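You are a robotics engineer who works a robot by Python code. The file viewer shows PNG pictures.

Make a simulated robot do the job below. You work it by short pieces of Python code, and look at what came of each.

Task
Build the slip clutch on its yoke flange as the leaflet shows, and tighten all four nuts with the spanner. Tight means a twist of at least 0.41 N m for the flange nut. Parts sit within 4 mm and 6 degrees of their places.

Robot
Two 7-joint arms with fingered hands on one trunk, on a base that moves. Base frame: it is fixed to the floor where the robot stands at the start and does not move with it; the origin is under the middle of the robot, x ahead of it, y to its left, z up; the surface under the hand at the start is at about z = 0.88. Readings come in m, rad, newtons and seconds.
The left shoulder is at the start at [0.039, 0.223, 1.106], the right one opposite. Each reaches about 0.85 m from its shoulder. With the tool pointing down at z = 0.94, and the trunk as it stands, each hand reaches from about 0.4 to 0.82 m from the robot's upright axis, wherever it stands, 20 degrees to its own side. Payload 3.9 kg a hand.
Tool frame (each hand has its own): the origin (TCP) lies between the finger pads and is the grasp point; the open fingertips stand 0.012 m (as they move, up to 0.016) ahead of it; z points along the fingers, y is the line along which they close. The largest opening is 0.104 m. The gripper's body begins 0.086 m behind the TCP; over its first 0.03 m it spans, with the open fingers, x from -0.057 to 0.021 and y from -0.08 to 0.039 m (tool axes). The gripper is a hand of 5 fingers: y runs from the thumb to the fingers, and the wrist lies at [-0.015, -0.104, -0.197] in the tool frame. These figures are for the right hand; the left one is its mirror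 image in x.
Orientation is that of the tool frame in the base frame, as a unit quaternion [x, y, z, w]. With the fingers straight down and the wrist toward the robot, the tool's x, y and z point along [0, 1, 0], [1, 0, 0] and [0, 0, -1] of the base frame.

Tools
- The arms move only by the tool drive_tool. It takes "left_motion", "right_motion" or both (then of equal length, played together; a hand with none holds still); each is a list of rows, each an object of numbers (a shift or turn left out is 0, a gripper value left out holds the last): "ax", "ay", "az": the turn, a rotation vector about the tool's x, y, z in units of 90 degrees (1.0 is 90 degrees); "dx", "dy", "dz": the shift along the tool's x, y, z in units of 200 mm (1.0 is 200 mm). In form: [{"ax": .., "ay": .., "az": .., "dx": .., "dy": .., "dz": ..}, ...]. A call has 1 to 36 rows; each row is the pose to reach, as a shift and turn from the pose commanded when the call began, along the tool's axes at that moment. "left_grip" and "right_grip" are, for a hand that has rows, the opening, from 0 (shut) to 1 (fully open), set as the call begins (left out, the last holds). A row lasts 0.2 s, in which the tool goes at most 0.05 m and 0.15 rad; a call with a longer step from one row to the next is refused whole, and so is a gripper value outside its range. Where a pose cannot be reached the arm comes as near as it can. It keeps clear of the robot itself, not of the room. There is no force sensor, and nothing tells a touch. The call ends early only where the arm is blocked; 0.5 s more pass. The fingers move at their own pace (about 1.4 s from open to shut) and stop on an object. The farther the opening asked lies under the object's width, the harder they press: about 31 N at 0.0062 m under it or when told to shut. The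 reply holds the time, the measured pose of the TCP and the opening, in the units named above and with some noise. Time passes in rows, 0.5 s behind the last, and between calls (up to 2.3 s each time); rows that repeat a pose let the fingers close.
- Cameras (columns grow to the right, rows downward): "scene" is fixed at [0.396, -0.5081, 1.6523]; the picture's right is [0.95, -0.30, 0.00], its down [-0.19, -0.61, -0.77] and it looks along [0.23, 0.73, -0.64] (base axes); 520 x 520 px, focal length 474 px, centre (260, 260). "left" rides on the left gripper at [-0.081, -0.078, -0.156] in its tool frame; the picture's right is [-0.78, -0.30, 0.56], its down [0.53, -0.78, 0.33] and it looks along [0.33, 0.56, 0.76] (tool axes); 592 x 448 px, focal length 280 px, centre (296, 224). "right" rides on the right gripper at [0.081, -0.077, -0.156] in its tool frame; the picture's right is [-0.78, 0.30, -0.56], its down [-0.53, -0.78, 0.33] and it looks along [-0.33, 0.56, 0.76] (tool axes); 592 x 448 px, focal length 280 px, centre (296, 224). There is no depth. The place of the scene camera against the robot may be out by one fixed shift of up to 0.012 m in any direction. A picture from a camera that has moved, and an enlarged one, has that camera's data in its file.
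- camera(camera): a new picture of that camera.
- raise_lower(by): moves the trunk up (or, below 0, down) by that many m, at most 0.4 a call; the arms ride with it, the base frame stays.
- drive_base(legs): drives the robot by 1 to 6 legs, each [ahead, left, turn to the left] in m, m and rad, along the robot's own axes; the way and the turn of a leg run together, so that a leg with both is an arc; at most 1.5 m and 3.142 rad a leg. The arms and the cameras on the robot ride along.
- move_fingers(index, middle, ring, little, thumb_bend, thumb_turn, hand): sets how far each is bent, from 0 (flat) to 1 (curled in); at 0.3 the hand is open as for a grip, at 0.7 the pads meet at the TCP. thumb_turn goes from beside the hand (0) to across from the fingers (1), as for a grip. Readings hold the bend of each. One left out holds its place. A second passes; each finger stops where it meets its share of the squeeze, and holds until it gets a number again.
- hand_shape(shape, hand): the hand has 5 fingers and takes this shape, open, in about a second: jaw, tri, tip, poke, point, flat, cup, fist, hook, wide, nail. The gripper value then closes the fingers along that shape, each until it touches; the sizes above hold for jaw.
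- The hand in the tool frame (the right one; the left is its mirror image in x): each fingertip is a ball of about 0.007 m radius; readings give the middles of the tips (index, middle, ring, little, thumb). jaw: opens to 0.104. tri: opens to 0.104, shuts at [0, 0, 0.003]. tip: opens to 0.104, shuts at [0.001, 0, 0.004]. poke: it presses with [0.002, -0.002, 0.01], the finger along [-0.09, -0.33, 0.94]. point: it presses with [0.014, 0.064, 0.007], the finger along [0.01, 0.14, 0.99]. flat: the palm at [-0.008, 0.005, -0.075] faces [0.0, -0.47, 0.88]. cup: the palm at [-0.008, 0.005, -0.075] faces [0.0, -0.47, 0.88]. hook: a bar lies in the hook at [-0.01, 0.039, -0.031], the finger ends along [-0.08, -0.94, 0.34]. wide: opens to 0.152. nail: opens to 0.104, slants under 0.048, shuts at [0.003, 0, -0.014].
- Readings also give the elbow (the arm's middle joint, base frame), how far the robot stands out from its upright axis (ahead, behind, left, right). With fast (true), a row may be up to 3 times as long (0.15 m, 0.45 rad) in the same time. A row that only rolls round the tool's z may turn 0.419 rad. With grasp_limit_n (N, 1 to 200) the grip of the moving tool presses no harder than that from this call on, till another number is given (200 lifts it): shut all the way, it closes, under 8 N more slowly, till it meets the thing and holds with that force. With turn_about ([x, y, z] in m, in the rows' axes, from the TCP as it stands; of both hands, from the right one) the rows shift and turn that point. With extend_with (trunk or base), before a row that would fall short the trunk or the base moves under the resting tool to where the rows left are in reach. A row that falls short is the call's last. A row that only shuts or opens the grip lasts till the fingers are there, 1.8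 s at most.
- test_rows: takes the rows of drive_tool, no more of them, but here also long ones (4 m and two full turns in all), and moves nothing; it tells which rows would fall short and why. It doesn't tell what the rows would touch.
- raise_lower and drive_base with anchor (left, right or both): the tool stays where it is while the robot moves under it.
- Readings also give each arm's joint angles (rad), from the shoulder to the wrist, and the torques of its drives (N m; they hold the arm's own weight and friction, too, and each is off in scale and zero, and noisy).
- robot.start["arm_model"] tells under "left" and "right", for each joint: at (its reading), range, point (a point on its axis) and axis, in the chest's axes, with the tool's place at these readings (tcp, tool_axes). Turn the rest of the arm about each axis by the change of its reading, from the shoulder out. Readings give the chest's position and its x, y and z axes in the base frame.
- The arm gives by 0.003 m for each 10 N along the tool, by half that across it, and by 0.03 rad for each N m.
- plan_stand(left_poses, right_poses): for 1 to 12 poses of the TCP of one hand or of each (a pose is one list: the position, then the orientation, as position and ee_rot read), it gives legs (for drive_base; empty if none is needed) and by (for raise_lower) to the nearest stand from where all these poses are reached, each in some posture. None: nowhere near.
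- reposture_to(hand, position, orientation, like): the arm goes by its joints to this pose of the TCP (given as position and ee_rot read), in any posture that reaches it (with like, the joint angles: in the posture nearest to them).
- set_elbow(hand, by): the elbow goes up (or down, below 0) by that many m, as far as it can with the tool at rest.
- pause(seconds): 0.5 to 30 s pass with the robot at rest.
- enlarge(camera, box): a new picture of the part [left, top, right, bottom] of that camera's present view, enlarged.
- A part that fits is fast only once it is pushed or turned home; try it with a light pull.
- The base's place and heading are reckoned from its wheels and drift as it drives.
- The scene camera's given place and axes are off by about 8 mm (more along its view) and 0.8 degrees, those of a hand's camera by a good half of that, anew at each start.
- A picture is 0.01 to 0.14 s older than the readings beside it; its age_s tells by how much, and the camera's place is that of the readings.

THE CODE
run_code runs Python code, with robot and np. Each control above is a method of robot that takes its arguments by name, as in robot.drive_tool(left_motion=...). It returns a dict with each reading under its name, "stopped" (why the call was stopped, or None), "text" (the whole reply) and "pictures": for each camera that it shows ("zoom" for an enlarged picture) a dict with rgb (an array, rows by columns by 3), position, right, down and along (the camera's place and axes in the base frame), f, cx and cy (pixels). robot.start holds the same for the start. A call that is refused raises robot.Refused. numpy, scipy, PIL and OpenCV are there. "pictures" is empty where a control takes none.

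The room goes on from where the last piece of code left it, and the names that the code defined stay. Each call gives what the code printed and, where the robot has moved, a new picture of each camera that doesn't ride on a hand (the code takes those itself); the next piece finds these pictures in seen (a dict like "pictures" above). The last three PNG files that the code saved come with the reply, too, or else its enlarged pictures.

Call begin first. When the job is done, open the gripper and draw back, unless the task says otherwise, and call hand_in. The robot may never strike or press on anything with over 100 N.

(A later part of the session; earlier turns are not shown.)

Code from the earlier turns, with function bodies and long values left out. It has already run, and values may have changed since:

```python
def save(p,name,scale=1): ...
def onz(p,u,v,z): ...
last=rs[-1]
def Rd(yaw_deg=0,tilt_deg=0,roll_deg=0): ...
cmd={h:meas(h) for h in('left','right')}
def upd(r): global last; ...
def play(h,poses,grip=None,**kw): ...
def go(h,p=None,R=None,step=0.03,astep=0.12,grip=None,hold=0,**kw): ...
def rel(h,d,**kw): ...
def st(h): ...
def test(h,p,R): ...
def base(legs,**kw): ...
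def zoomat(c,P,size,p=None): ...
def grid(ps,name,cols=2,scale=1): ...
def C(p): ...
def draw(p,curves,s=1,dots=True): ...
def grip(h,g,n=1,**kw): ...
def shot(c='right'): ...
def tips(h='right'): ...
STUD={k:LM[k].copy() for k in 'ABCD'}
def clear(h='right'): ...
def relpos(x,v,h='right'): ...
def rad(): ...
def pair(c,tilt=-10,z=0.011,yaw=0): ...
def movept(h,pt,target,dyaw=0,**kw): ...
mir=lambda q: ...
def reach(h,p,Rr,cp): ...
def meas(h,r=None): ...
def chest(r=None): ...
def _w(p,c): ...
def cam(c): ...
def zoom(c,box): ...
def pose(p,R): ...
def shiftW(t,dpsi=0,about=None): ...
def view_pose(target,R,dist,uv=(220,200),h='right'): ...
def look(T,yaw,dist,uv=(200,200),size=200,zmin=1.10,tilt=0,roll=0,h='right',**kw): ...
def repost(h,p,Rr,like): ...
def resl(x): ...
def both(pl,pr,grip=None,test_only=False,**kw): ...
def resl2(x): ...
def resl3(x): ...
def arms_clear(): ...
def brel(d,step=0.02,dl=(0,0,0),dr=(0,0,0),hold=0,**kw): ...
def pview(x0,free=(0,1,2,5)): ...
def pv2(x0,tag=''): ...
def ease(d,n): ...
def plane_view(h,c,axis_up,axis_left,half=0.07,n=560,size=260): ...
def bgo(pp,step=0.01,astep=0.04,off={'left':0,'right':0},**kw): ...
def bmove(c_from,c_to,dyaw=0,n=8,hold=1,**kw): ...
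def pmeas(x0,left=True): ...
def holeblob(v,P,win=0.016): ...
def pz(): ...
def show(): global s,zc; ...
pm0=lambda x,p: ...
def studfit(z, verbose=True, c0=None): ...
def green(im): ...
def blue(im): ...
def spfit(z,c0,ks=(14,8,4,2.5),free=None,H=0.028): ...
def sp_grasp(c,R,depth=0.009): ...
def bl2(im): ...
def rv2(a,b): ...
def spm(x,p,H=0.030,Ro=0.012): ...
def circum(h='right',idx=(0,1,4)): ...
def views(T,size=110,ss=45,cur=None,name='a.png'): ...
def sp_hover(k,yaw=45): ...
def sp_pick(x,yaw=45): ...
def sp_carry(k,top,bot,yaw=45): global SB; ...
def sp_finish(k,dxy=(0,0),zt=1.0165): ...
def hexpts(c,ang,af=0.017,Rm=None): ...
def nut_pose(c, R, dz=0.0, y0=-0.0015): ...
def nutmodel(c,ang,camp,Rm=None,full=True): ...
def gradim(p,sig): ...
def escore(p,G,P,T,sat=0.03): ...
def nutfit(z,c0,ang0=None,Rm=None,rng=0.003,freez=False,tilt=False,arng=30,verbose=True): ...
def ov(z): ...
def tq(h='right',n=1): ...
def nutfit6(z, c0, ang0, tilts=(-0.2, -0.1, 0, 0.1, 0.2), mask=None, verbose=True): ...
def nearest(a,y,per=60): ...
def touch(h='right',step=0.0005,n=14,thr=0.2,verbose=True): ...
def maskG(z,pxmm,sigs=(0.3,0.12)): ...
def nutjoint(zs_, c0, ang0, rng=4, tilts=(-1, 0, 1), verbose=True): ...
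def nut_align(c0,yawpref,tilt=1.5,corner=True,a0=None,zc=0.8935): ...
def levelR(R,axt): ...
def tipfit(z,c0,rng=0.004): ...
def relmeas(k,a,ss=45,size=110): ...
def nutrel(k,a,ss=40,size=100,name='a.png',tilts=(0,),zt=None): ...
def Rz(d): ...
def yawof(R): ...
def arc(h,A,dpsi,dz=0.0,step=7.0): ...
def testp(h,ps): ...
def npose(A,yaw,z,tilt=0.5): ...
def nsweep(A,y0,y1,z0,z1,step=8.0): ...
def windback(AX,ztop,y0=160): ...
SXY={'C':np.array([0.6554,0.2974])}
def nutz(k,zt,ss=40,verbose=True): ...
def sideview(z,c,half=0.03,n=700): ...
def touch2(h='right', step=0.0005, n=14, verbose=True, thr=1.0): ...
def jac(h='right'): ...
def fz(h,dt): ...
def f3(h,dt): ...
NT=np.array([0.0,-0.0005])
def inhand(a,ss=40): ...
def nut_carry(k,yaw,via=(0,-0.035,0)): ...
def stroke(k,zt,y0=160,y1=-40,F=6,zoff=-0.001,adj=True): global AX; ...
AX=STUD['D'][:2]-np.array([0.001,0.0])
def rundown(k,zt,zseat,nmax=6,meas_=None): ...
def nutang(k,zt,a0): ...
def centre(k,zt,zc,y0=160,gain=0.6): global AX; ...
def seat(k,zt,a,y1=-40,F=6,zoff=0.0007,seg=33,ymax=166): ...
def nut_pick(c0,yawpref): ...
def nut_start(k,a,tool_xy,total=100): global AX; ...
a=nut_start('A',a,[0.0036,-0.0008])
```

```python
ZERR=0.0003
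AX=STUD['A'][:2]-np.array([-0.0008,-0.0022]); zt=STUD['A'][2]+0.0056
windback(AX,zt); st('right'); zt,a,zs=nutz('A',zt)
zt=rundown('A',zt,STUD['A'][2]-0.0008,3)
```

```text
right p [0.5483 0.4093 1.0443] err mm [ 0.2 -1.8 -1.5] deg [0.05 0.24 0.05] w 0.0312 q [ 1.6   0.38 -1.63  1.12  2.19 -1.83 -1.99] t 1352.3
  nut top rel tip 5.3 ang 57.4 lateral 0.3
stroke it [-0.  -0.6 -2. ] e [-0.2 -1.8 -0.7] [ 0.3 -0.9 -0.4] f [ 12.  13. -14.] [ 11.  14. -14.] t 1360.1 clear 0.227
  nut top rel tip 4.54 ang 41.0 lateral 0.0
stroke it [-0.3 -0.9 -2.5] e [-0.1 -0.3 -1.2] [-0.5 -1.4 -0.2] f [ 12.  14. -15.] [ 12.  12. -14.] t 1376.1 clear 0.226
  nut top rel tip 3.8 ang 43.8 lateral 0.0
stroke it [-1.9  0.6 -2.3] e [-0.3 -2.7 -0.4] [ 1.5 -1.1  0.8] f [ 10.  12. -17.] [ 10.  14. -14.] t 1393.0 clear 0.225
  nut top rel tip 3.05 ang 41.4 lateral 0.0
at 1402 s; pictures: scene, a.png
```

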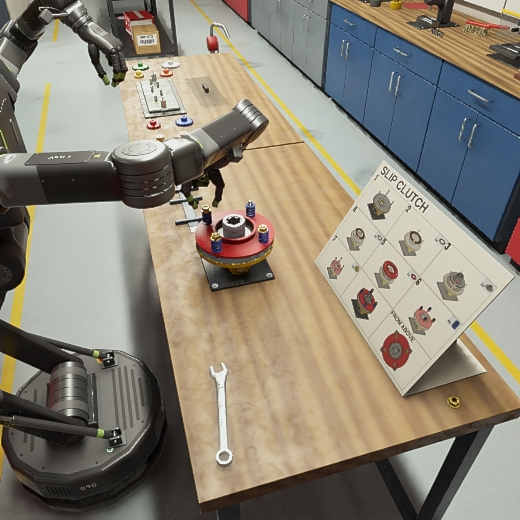

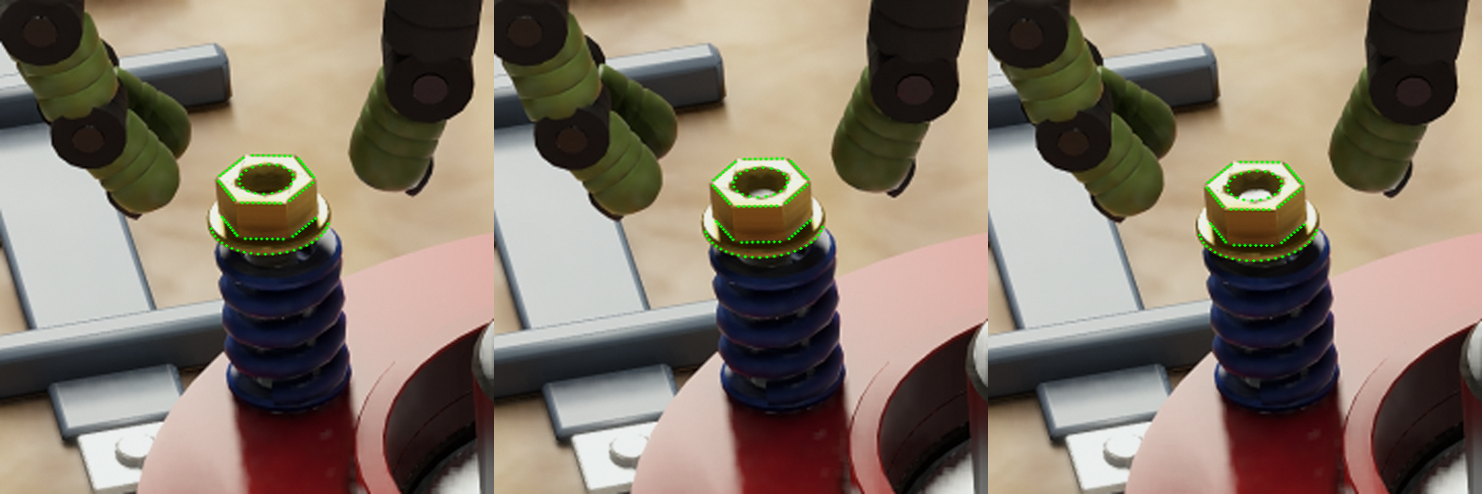

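```python
ZERR=-0.0006
zt=rundown('A',zt,STUD['A'][2]-0.0008,4)
zt,a,zs=nutz('A',zt)
zt,a,stop=seat('A',zt,a,zoff=-0.0006,F=6,seg=33); zt,a,zs=nutz('A',zt); print(stop)
```

```text
stroke it [ 2.5 -1.2 -1.3] e [ 0.6 -1.1 -0.5] [1.2 0.1 0.6] f [  9.  12. -16.] [  7.  13. -14.] t 1410.8 clear 0.224
  nut top rel tip 2.24 ang 40.2 lateral 0.1
stroke it [-0.3 -2.4 -1.7] e [-0.5 -2.  -1.3] [1.6 0.7 1. ] f [  9.  13. -15.] [  9.  13. -14.] t 1427.4 clear 0.225
  nut top rel tip 1.53 ang 43.8 lateral 0.0
stroke it [-1.9  0.7  1.3] e [-1.1 -2.1  0.5] [-0.1 -0.3  1.6] f [ 11.  13. -16.] [ 10.  13. -14.] t 1444.6 clear 0.225
  nut top rel tip 0.7 ang 37.4 lateral 0.0
stroke it [0.3 0.7 0.3] e [ 0.5 -1.7  0.5] [ 1.9 -1.8  3.1] f [ 10.  13. -17.] [  9.  12. -15.] t 1461.5 clear 0.226
  nut top rel tip 0.06 ang 52.2 lateral 0.3
  nut top rel tip 0.05 ang 59.1 lateral 0.0
it [-0.7 -0.8 -0.1] [-0.3 -2.1 -0.1]
76 nut turned 23.8 sc 0.33 [ 0.3  0.3 -0.2] [0.2 0.1 0.3] [  8.   8. -13.]
43 nut turned 35.0 sc 0.24 [ 1.6 -0.9  0.8] [ 0.2 -0.2 -0.2] [  6.   8. -13.]
10 nut turned 31.3 sc 0.17 [ 0.7 -1.8  1.1] [ 0.1 -0.2  0.2] [  7.   5. -12.]
-23 nut turned 27.1 sc 0.11 [ 0.6 -2.4  1.2] [ 0.  -0.2 -0.2] [  7.   5. -12.]
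  nut top rel tip -0.44 ang 0.9 lateral 0.2
False
at 1489 s; pictures: scene, a.png, b.png
```

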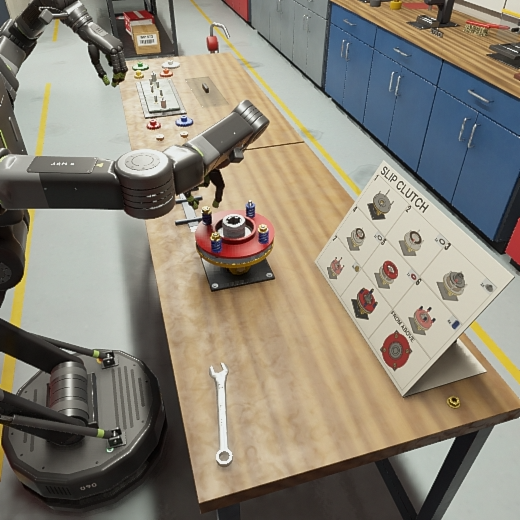

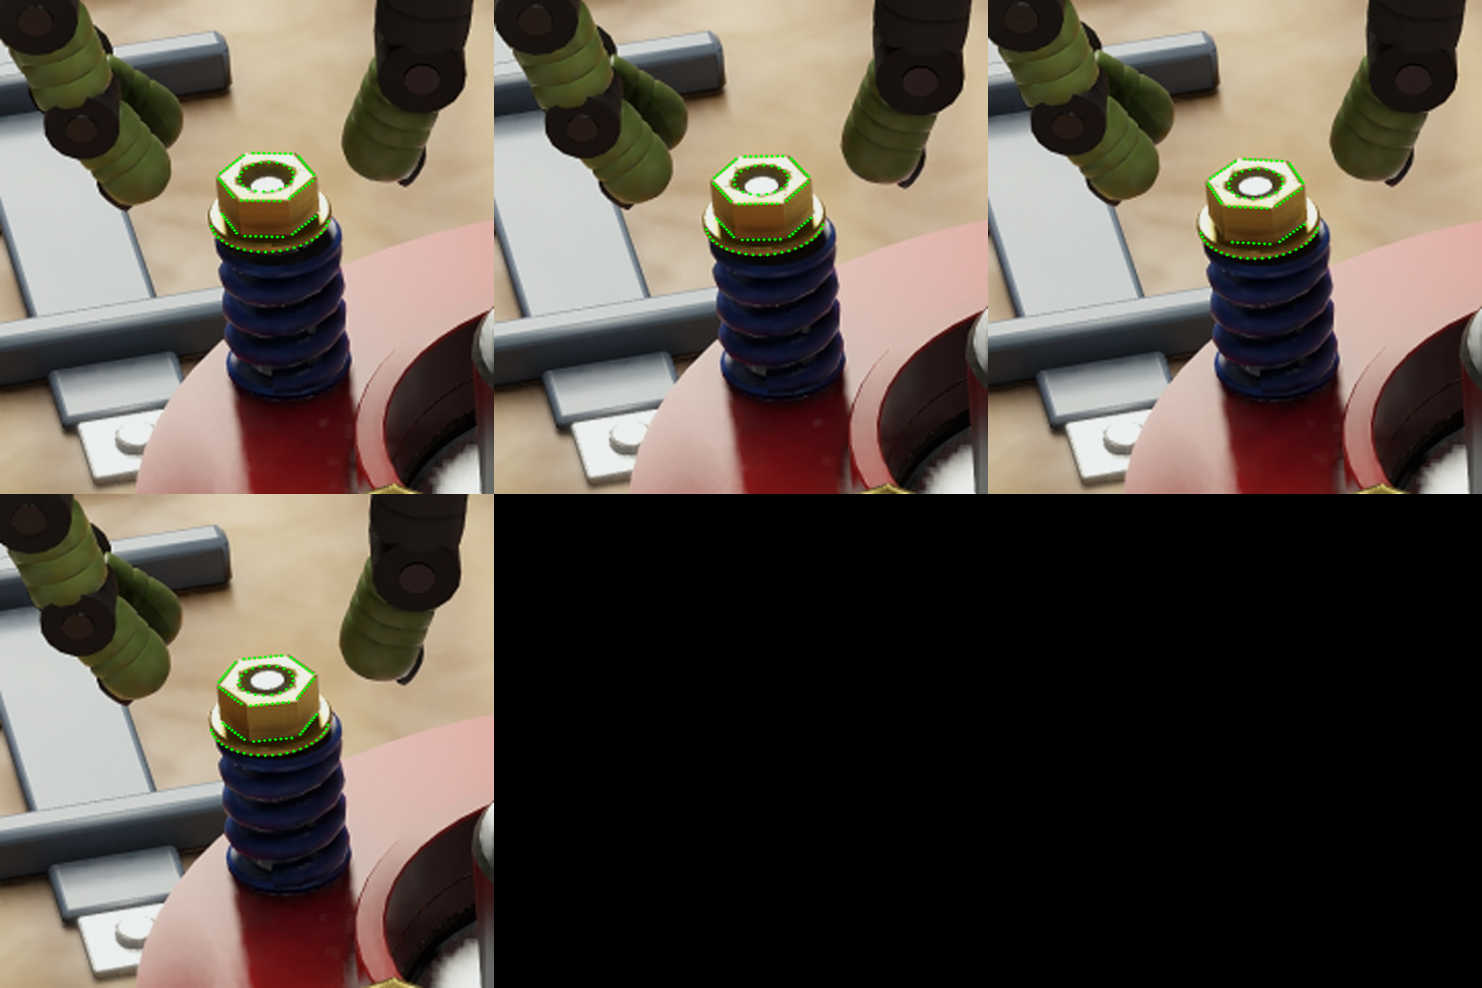

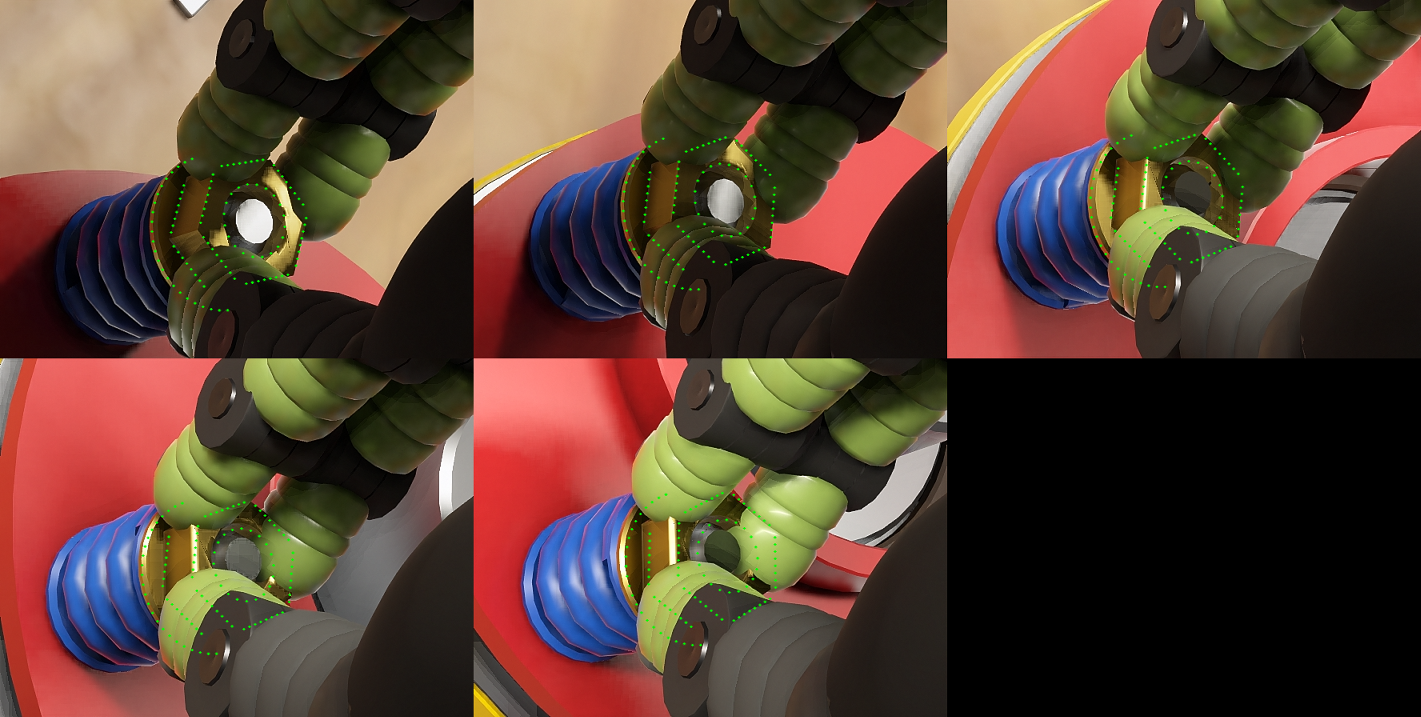

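```python
zt,a,stop=seat('A',zt,a,zoff=-0.0015,F=6,seg=30,ymax=172); zt,a,zs=nutz('A',zt); print(stop); grid([ov(zs)],'a.png',1)
```

```text
it [ 1.5 -1.3 -0.7] [-0.3 -0.6  0.2]
141 nut turned 16.1 sc 0.2 [ 0.5 -1.7  0.4] [-0.3  0.1 -0. ] [  6.   4. -10.]
111 nut turned 33.9 sc 0.17 [ 0.3 -3.   0.1] [-0.3 -0.1  0.3] [ 6.  3. -9.]
81 nut turned 33.4 sc 0.22 [-0.7 -3.1  0.6] [ 0.2  0.2 -0. ] [  6.   2. -10.]
51 nut turned 36.3 sc 0.15 [-0.5 -3.   0.8] [ 0.5 -0.1  0.3] [  6.   2. -10.]
21 nut turned 25.4 sc 0.13 [-1.2 -1.9  1.8] [ 0.3 -0.1 -0.2] [  6.   4. -10.]
-9 nut turned 27.7 sc 0.13 [-1.8 -1.7  2.1] [ 0.2 -0.3 -0. ] [  6.   4. -10.]
-39 nut turned 28.0 sc 0.14 [-0.6 -2.8  2.9] [-0.  -0.2  0.2] [  6.   6. -10.]
  nut top rel tip -1.12 ang 0.7 lateral 0.3
False
at 1513 s; pictures: scene, b.png, a.png
```

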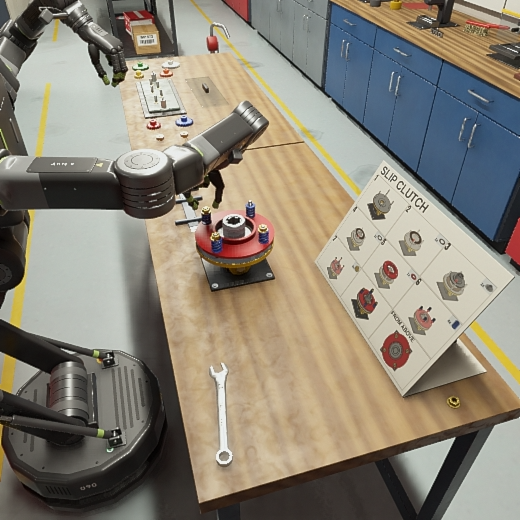

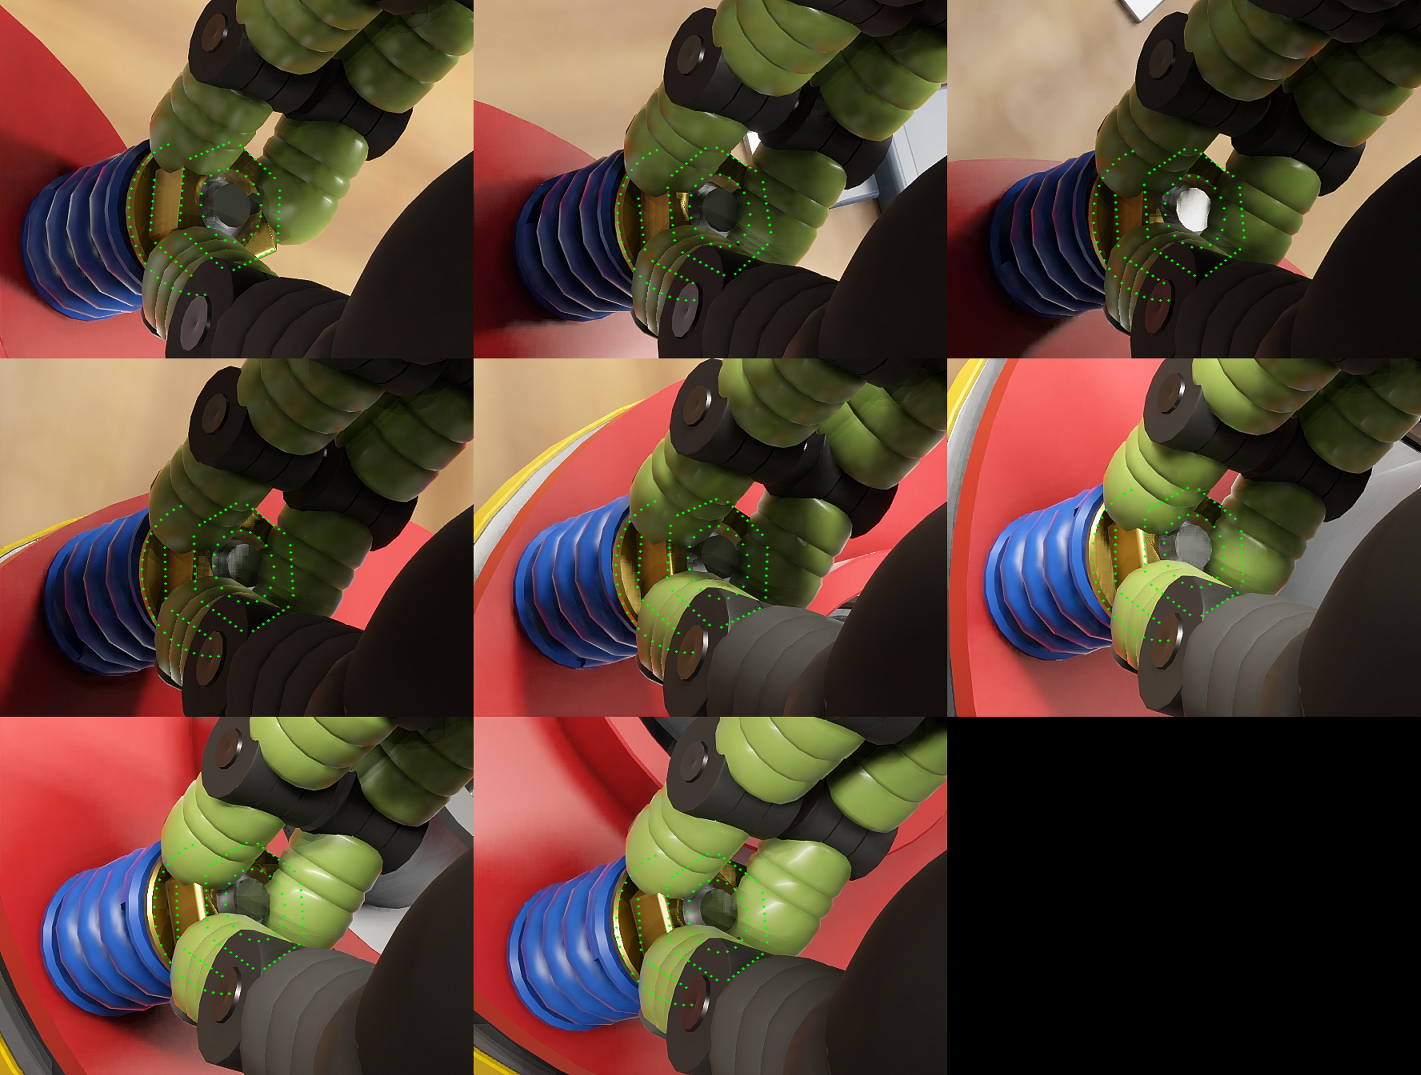

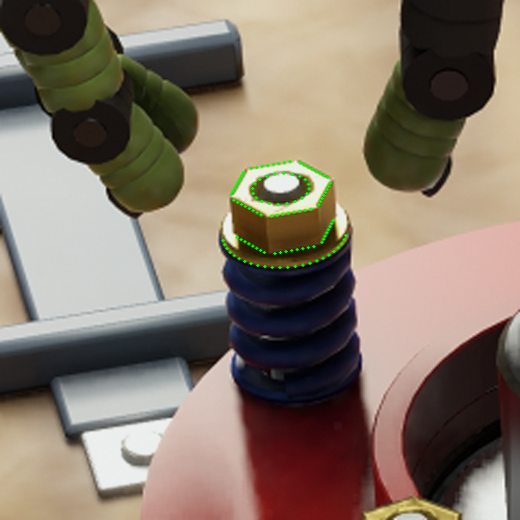

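```python
zt,a,stop=seat('A',zt,a,zoff=-0.0028,F=6,seg=25,ymax=165); zt,a,zs=nutz('A',zt); print(stop); grid([ov(zs)],'a.png',1)
```

```text
it [ 1.2  1.  -3.6] [ 0.5 -2.4 -1.4]
86 nut turned 7.9 sc 0.19 [-0.7 -1.8  2.1] [-0.1  0.2  0.1] [  4.   8. -12.]
  nut top rel tip -1.07 ang 2.5 lateral 0.3
True
at 1524 s; pictures: scene, b.png, a.png
```

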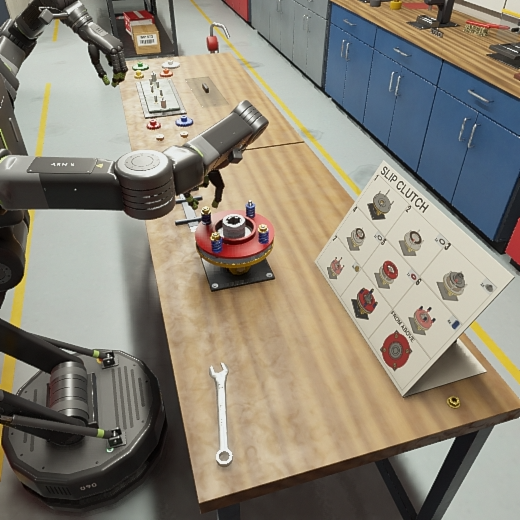

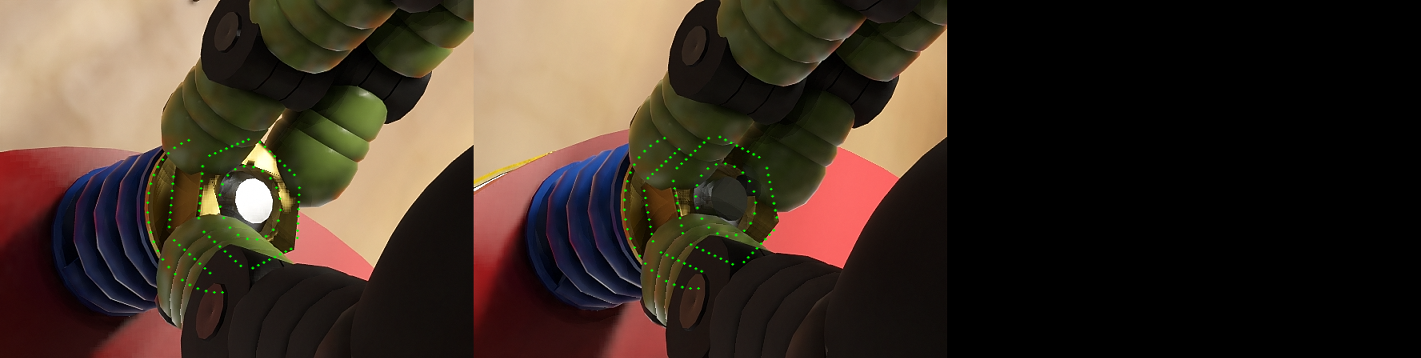

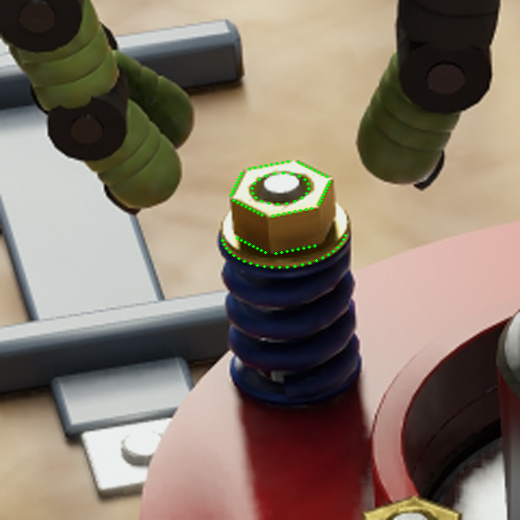

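```python
play('right',nsweep(AX,160,20,1.04,1.09))
go('right',[0.52,0.25,1.09],Rd(0))
s=shot('scene'); z=zoom('scene',[390,340,510,440]); z['cam']='scene'
for nm,uv in dict(nut=(453.5,400.5),br=(403,396.5),sup=(486.5,371.5),bl=(315,263)).items(): print(nm,onz(C(s),*uv,0.892 if nm=='nut' else 0.884))
n4=onz(C(s),453.5,400.5,0.892); zs=zoomat('scene',n4,40); n4,a4,_=nutfit(zs,n4,None,rng=0.005)
grid([z,ov(zs)],'a.png',2,1.3)
for yaw in (0,-20):
    R=Rd(yaw,1.5); print(robot.plan_stand(right_poses=[pose(np.r_[n4[:2],0.89],R),pose(np.r_[n4[:2],1.0],R)])['text'][:300])
```

```text
nut [ 0.8825 -0.1551  0.892 ]
br [ 0.8019 -0.1149  0.884 ]
sup [ 0.9903 -0.1133  0.884 ]
bl [0.7953 0.3013 0.884 ]
nut [ 0.8851 -0.155   0.892 ] ang 10.0 score 0.71 axis [0. 0. 1.]
legs: [[0.3, -0.225, 0.0]]
by: 0.0
legs: [[0.3, -0.15, 0.0]]
by: 0.0
at 1531 s; pictures: scene, a.png
```

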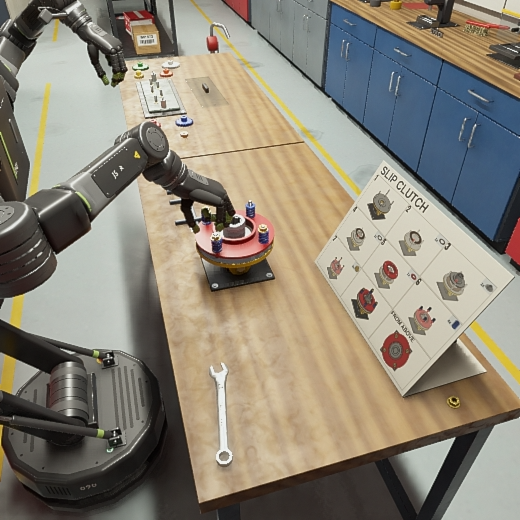

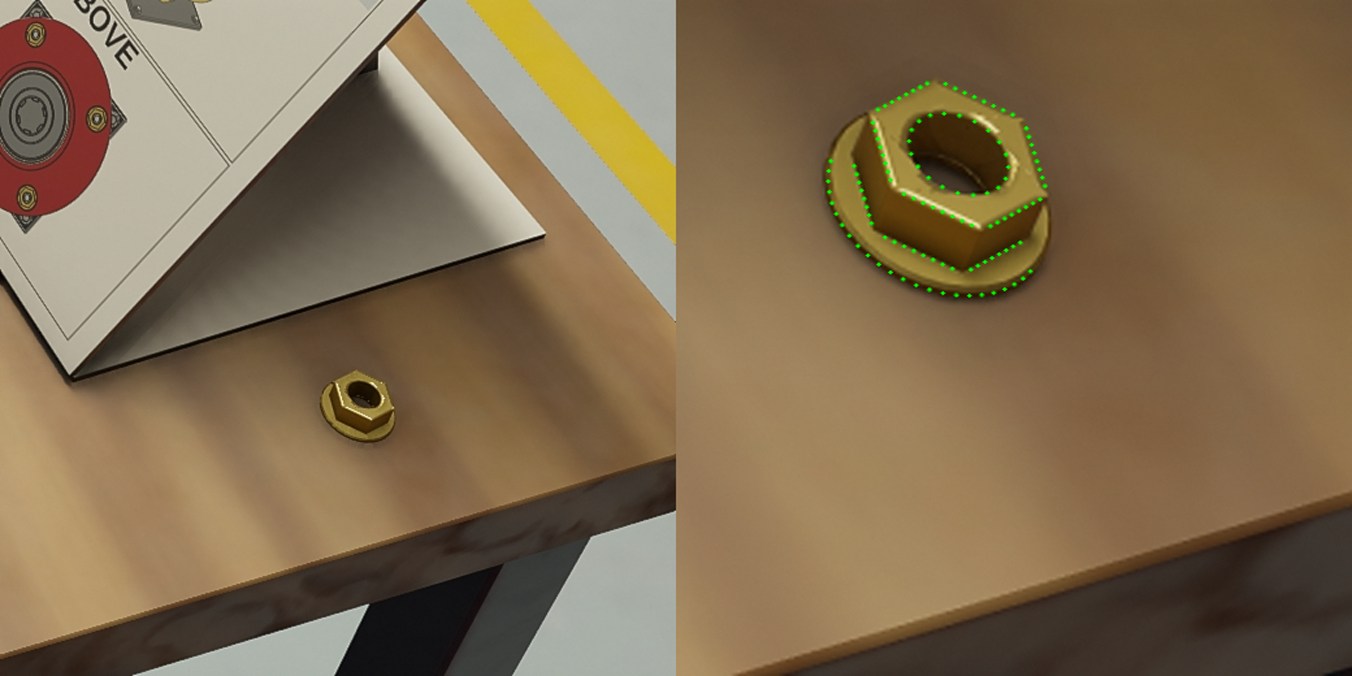

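```python
base([[0.0,-0.42,0.008],[0.125,0,0]]); st('right'); print(meas('left')[0])
R=Rd(0,1.5)
print(test('right',[0.885,-0.158,0.89],R)[:150])
go('right',[0.72,-0.175,0.96],R,grip=0.3); go('right',[0.80,-0.175,0.925],R,hold=2); st('right')
r=shot('right'); z0=zoomat('right',n4,100); c,a,_=nutfit(z0,n4,10,rng=0.008,arng=8)
grid([r,ov(z0)],'a.png',2,1.3)
```

```text
base [ 0.2165  0.1076 -0.002 ]
right p [ 0.6538 -0.1661  1.0893] err mm [0. 0. 0.] deg [0. 0. 0.] w 0.0325 q [ 1.97  1.21 -1.86  2.18  1.18 -1.2   1.04] t 1534.8
[0.5178 0.3858 1.2175]
every row is in reach
right fingertips at the last pose, as now bent (base frame): [[0.904, -0.15, 0.887], [0.905, -0.167, 0.887], [0.876, -0.184, 0.9
right p [ 0.7961 -0.1766  0.9259] err mm [-3.9 -1.6  0.9] deg [ 0.16 -0.04  0.16] w 0.0325 q [ 1.58  0.84 -1.96  1.5   1.06 -0.75  0.97] t 1538.2
nut [ 0.8862 -0.1525  0.892 ] ang 8.8 score 0.73 axis [0. 0. 1.]
at 1538 s; pictures: scene, a.png
```

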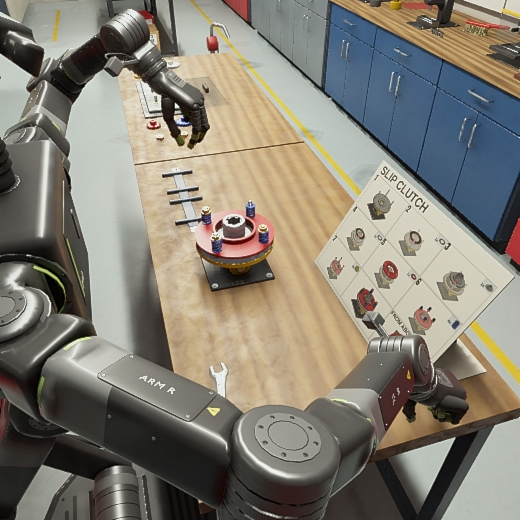

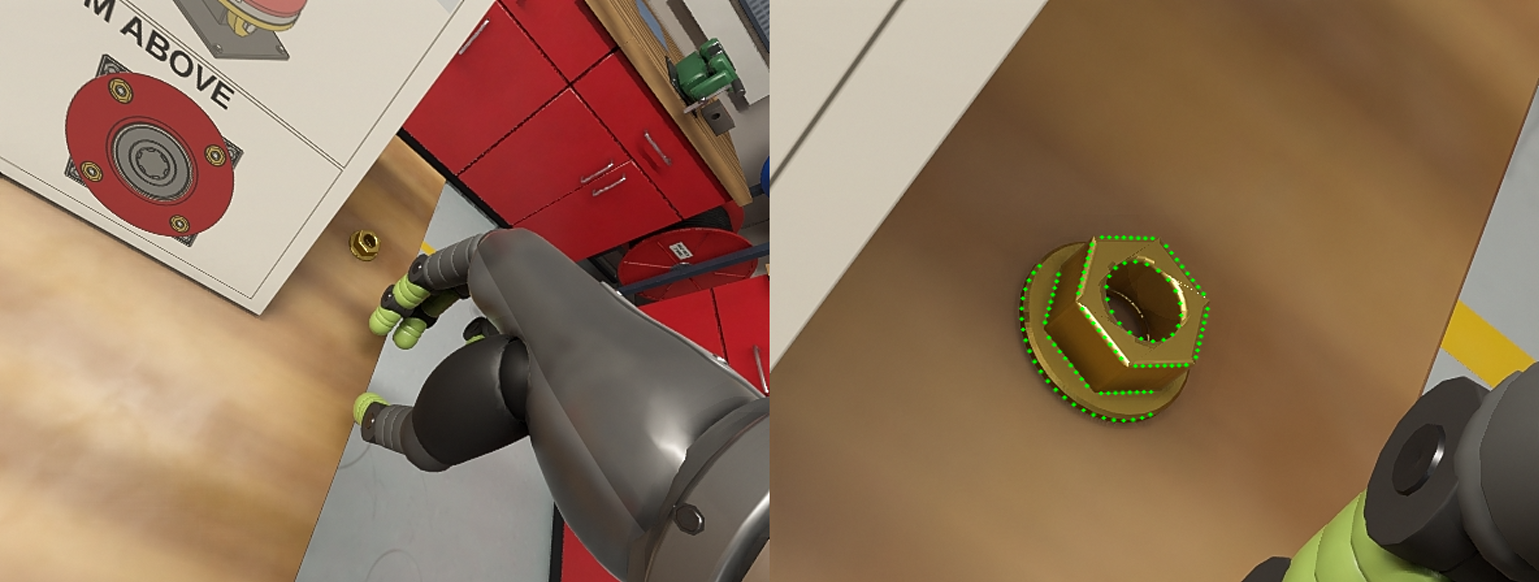

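```python
cs_=C(s); o=cs_['position']
def ony(p,u,v,y):
    a_=onz(p,u,v,0.0)-p['position']; return p['position']+a_*(y-p['position'][1])/a_[1]
print('top corner',ony(cs_,516.5,276,-0.113),'bottom',ony(cs_,403,396,-0.114))
cr=C(r); print('wrist bottom corner',onz(cr,261/1.3,315/1.3,0.884),'edge pt',ony(cr,497/1.3,0,-0.112))
cmd['right']=(cmd['right'][0]+[-0.003,-0.001,0.0005],cmd['right'][1])
go('right',[0.886,-0.172,0.917],R,step=0.015,hold=3); st('right')
r=shot('right'); z0=zoomat('right',c,100); c,a,_=nutfit(z0,np.r_[c[:2],0.8915],10,rng=0.004,arng=8); print(C(r)['position'])
zs=zoomat('scene',[0.85,-0.12,0.98],150)
grid([r,ov(z0),zs],'a.png',2,1.2)
```

```text
top corner [ 0.9544 -0.113   1.1454] bottom [ 0.8024 -0.114   0.8842]
wrist bottom corner [ 0.8021 -0.1151  0.884 ] edge pt [ 0.8716 -0.112   1.0443]
right p [ 0.8869 -0.1707  0.9171] err mm [0.9 1.3 0.1] deg [ 0.08 -0.12  0.16] w 0.0325 q [ 1.48  0.57 -1.86  0.96  1.36 -0.69  0.59] t 1540.3
nut [ 0.8854 -0.1522  0.8915] ang 9.9 score 0.72 axis [0. 0. 1.]
[ 0.8145 -0.089   1.0763]
at 1540 s; pictures: scene, a.png
```

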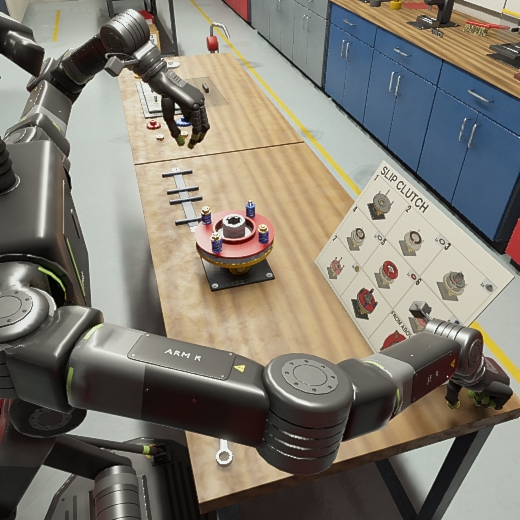

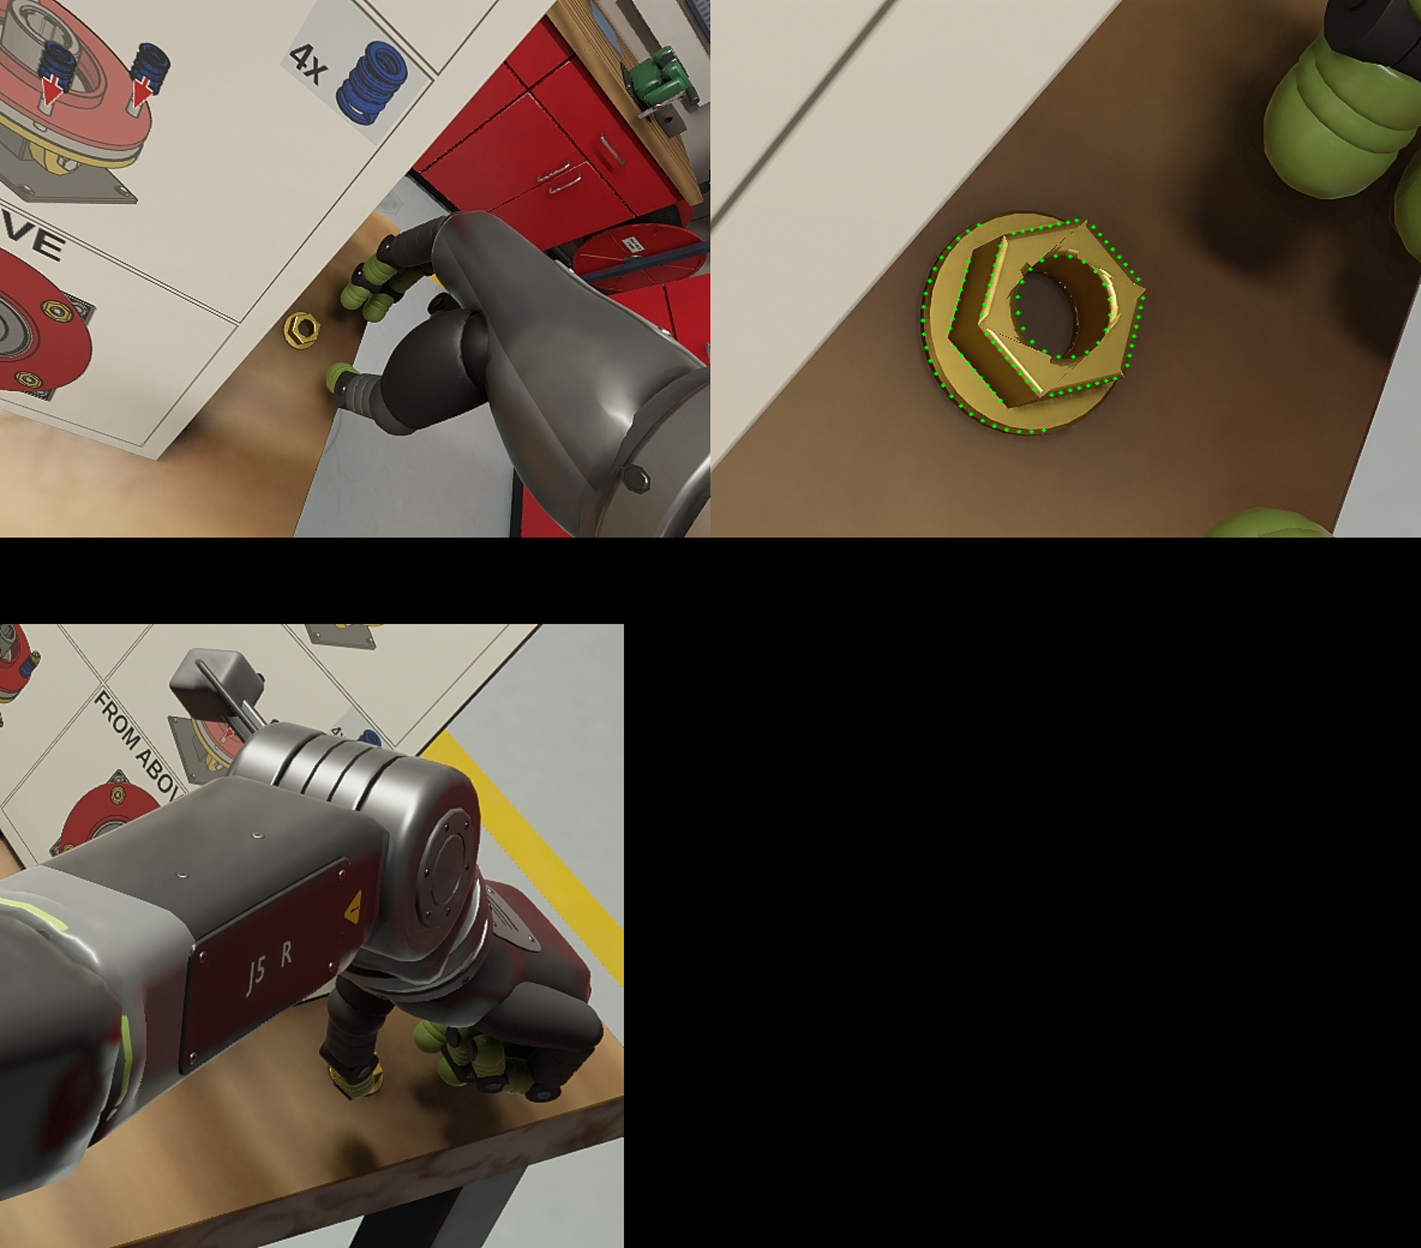

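```python
n4=np.array([0.8856,-0.1523,0.8915])
tp=n4-R@np.r_[NT,0]-np.array([0.0006,0.0008,0])
go('right',np.r_[tp[:2],0.915],R,step=0.006,hold=1); go('right',np.r_[tp[:2],0.896],R,step=0.005,hold=3); st('right'); print(tq())
z0=zoomat('right',n4,100); zs=zoomat('scene',n4,60)
grid([draw(z0,[nutmodel(n4,10,C(z0)['position'])[0]]),draw(zs,[t[None] for t in tips()[[0,1,4]]])],'a.png',2,1.3)
```

```text
right p [ 0.886  -0.1541  0.8958] err mm [ 0.5 -1.  -0.2] deg [0.25 0.04 0.16] w 0.0325 q [ 1.45  0.53 -1.88  0.94  1.33 -0.66  0.64] t 1542.9
[18.94  2.13  5.46 -2.    0.03  0.5   0.21]
at 1543 s; pictures: scene, a.png
```

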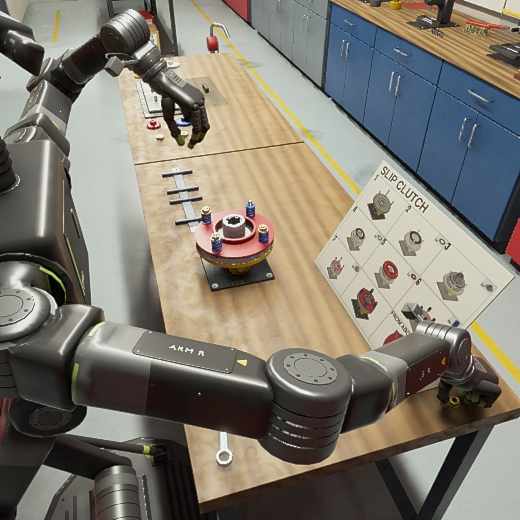

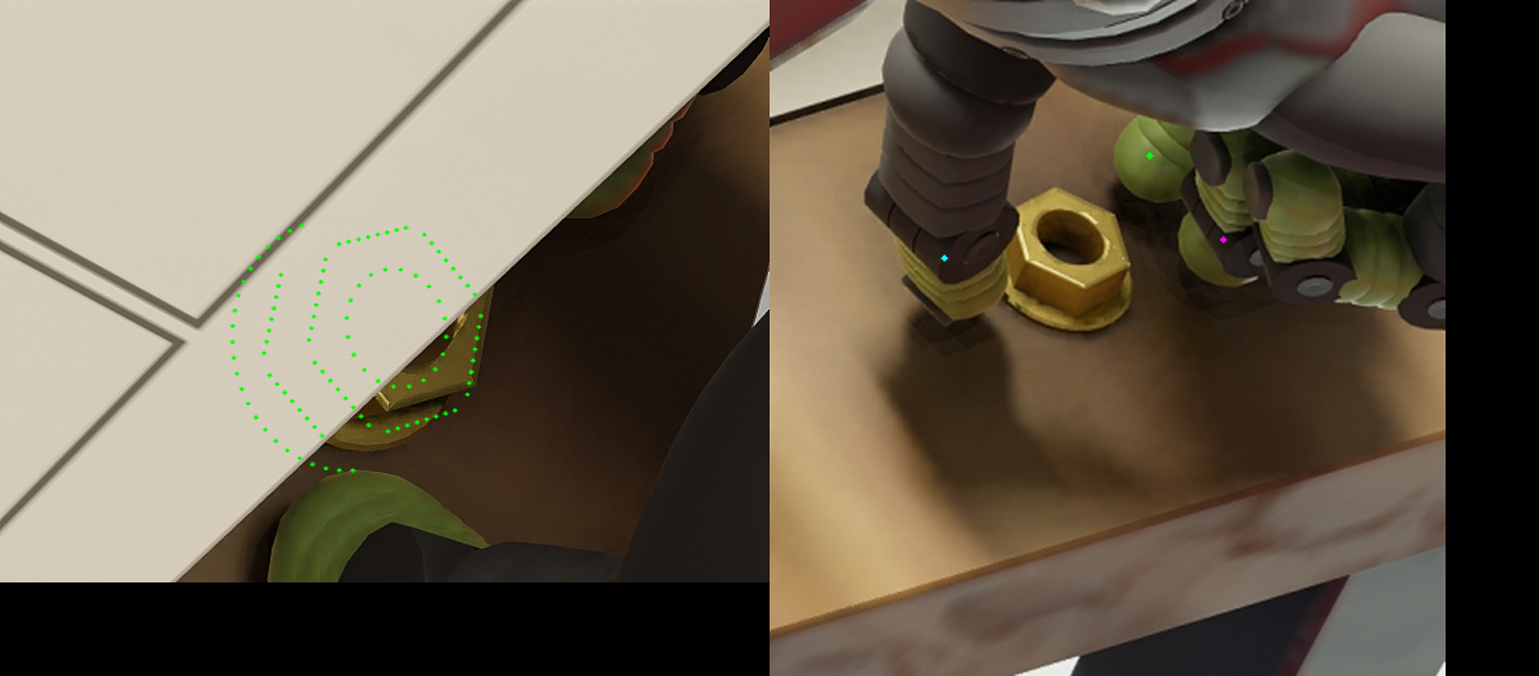

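```python
rel('right',[0.002,0.0012,0],hold=2)
ok=touch2(n=16,thr=1.3,verbose=True); print('touch',ok,cmd['right'][0],meas('right')[0])
z0=zoomat('right',n4,100); save(z0,'b.png')
if ok:
    grip('right',0.0,1,grasp_limit_n=5); grip('right',0.0,3); st('right'); print(np.array(last['right_fingertips'])[[0,1,4]].tolist())
    rel('right',[0,0,0.008],step=0.004,hold=1); rel('right',[-0.03,-0.012,0.0],step=0.01,hold=2)
    cs,a,Rn,z1,zs1=inhand(10,ss=60); upd(robot.pause(seconds=3)); cs,a,Rn,z2,zs2=inhand(a,ss=60)
    grid([ov(z1),ov(zs1),ov(z2),ov(zs2)],'a.png',2,1.2)
```

```text
0.8955 0.8969 [19.34  1.96  5.42 -2.09  0.04  0.52  0.17] 0.2
0.895 0.8943 [18.86  1.07  5.55 -2.26  0.02  0.57  0.16] -0.0
0.8945 0.894 [19.09  2.09  5.57 -1.8   0.07  0.58  0.16] -0.1
0.894 0.894 [19.06  1.98  5.55 -2.09  0.05  0.47  0.16] 0.4
0.8935 0.8949 [18.74  1.52  5.49 -2.22 -0.01  0.58  0.21] -0.0
0.893 0.8948 [19.27  1.52  5.51 -2.15  0.06  0.49  0.19] 0.2
0.8925 0.8921 [18.7   1.26  5.84 -2.33  0.09  0.59  0.17] -0.2
0.892 0.8922 [19.3   1.37  5.54 -1.91  0.06  0.5   0.19] 0.1
0.8915 0.8922 [18.63  1.04  5.72 -2.29  0.13  0.53  0.13] 0.3
0.891 0.892 [17.26  1.91  4.58 -1.41  0.12  0.28  0.17] 3.1
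touch True [ 0.8875 -0.1519  0.891 ] [ 0.8883 -0.1517  0.892 ]
right p [ 0.887  -0.1497  0.8925] err mm [-0.5  2.2  1.5] deg [0.08 0.04 0.16] w 0.0104 q [ 1.44  0.52 -1.88  0.92  1.32 -0.65  0.64] t 1551.9
[[0.0089, 0.006, 0.0034], [-0.0094, 0.0131, 0.0045], [0.0001, -0.0151, 0.0031]]
ang 14.6 axis [0.073 0.014 0.997] cs [[0.8569, -0.1677, 0.8989], [0.8554, -0.1702, 0.8989]] [(np.float64(0.459), 0.073, 0.014), (np.float64(0.458), 0.076, 0.008), (np.float64(0.454), 0.067, 0.02)]
in tool [-4.7 -2.1  1. ] [[0.0093, 0.0058, 0.0038], [-0.0087, 0.012, 0.004], [-0.0005, -0.0145, 0.0038]]
ang 15.2 axis [0.08  0.007 0.997] cs [[0.8571, -0.1675, 0.8989], [0.8557, -0.1698, 0.8989]] [(np.float64(0.454), 0.08, 0.007), (np.float64(0.454), 0.082, 0.007), (np.float64(0.451), 0.087, 0.001)]
in tool [-4.7 -2.   1. ] [[0.0093, 0.0058, 0.0038], [-0.0087, 0.012, 0.004], [-0.0005, -0.0145, 0.0038]]
at 1558 s; pictures: scene, b.png, a.png
```

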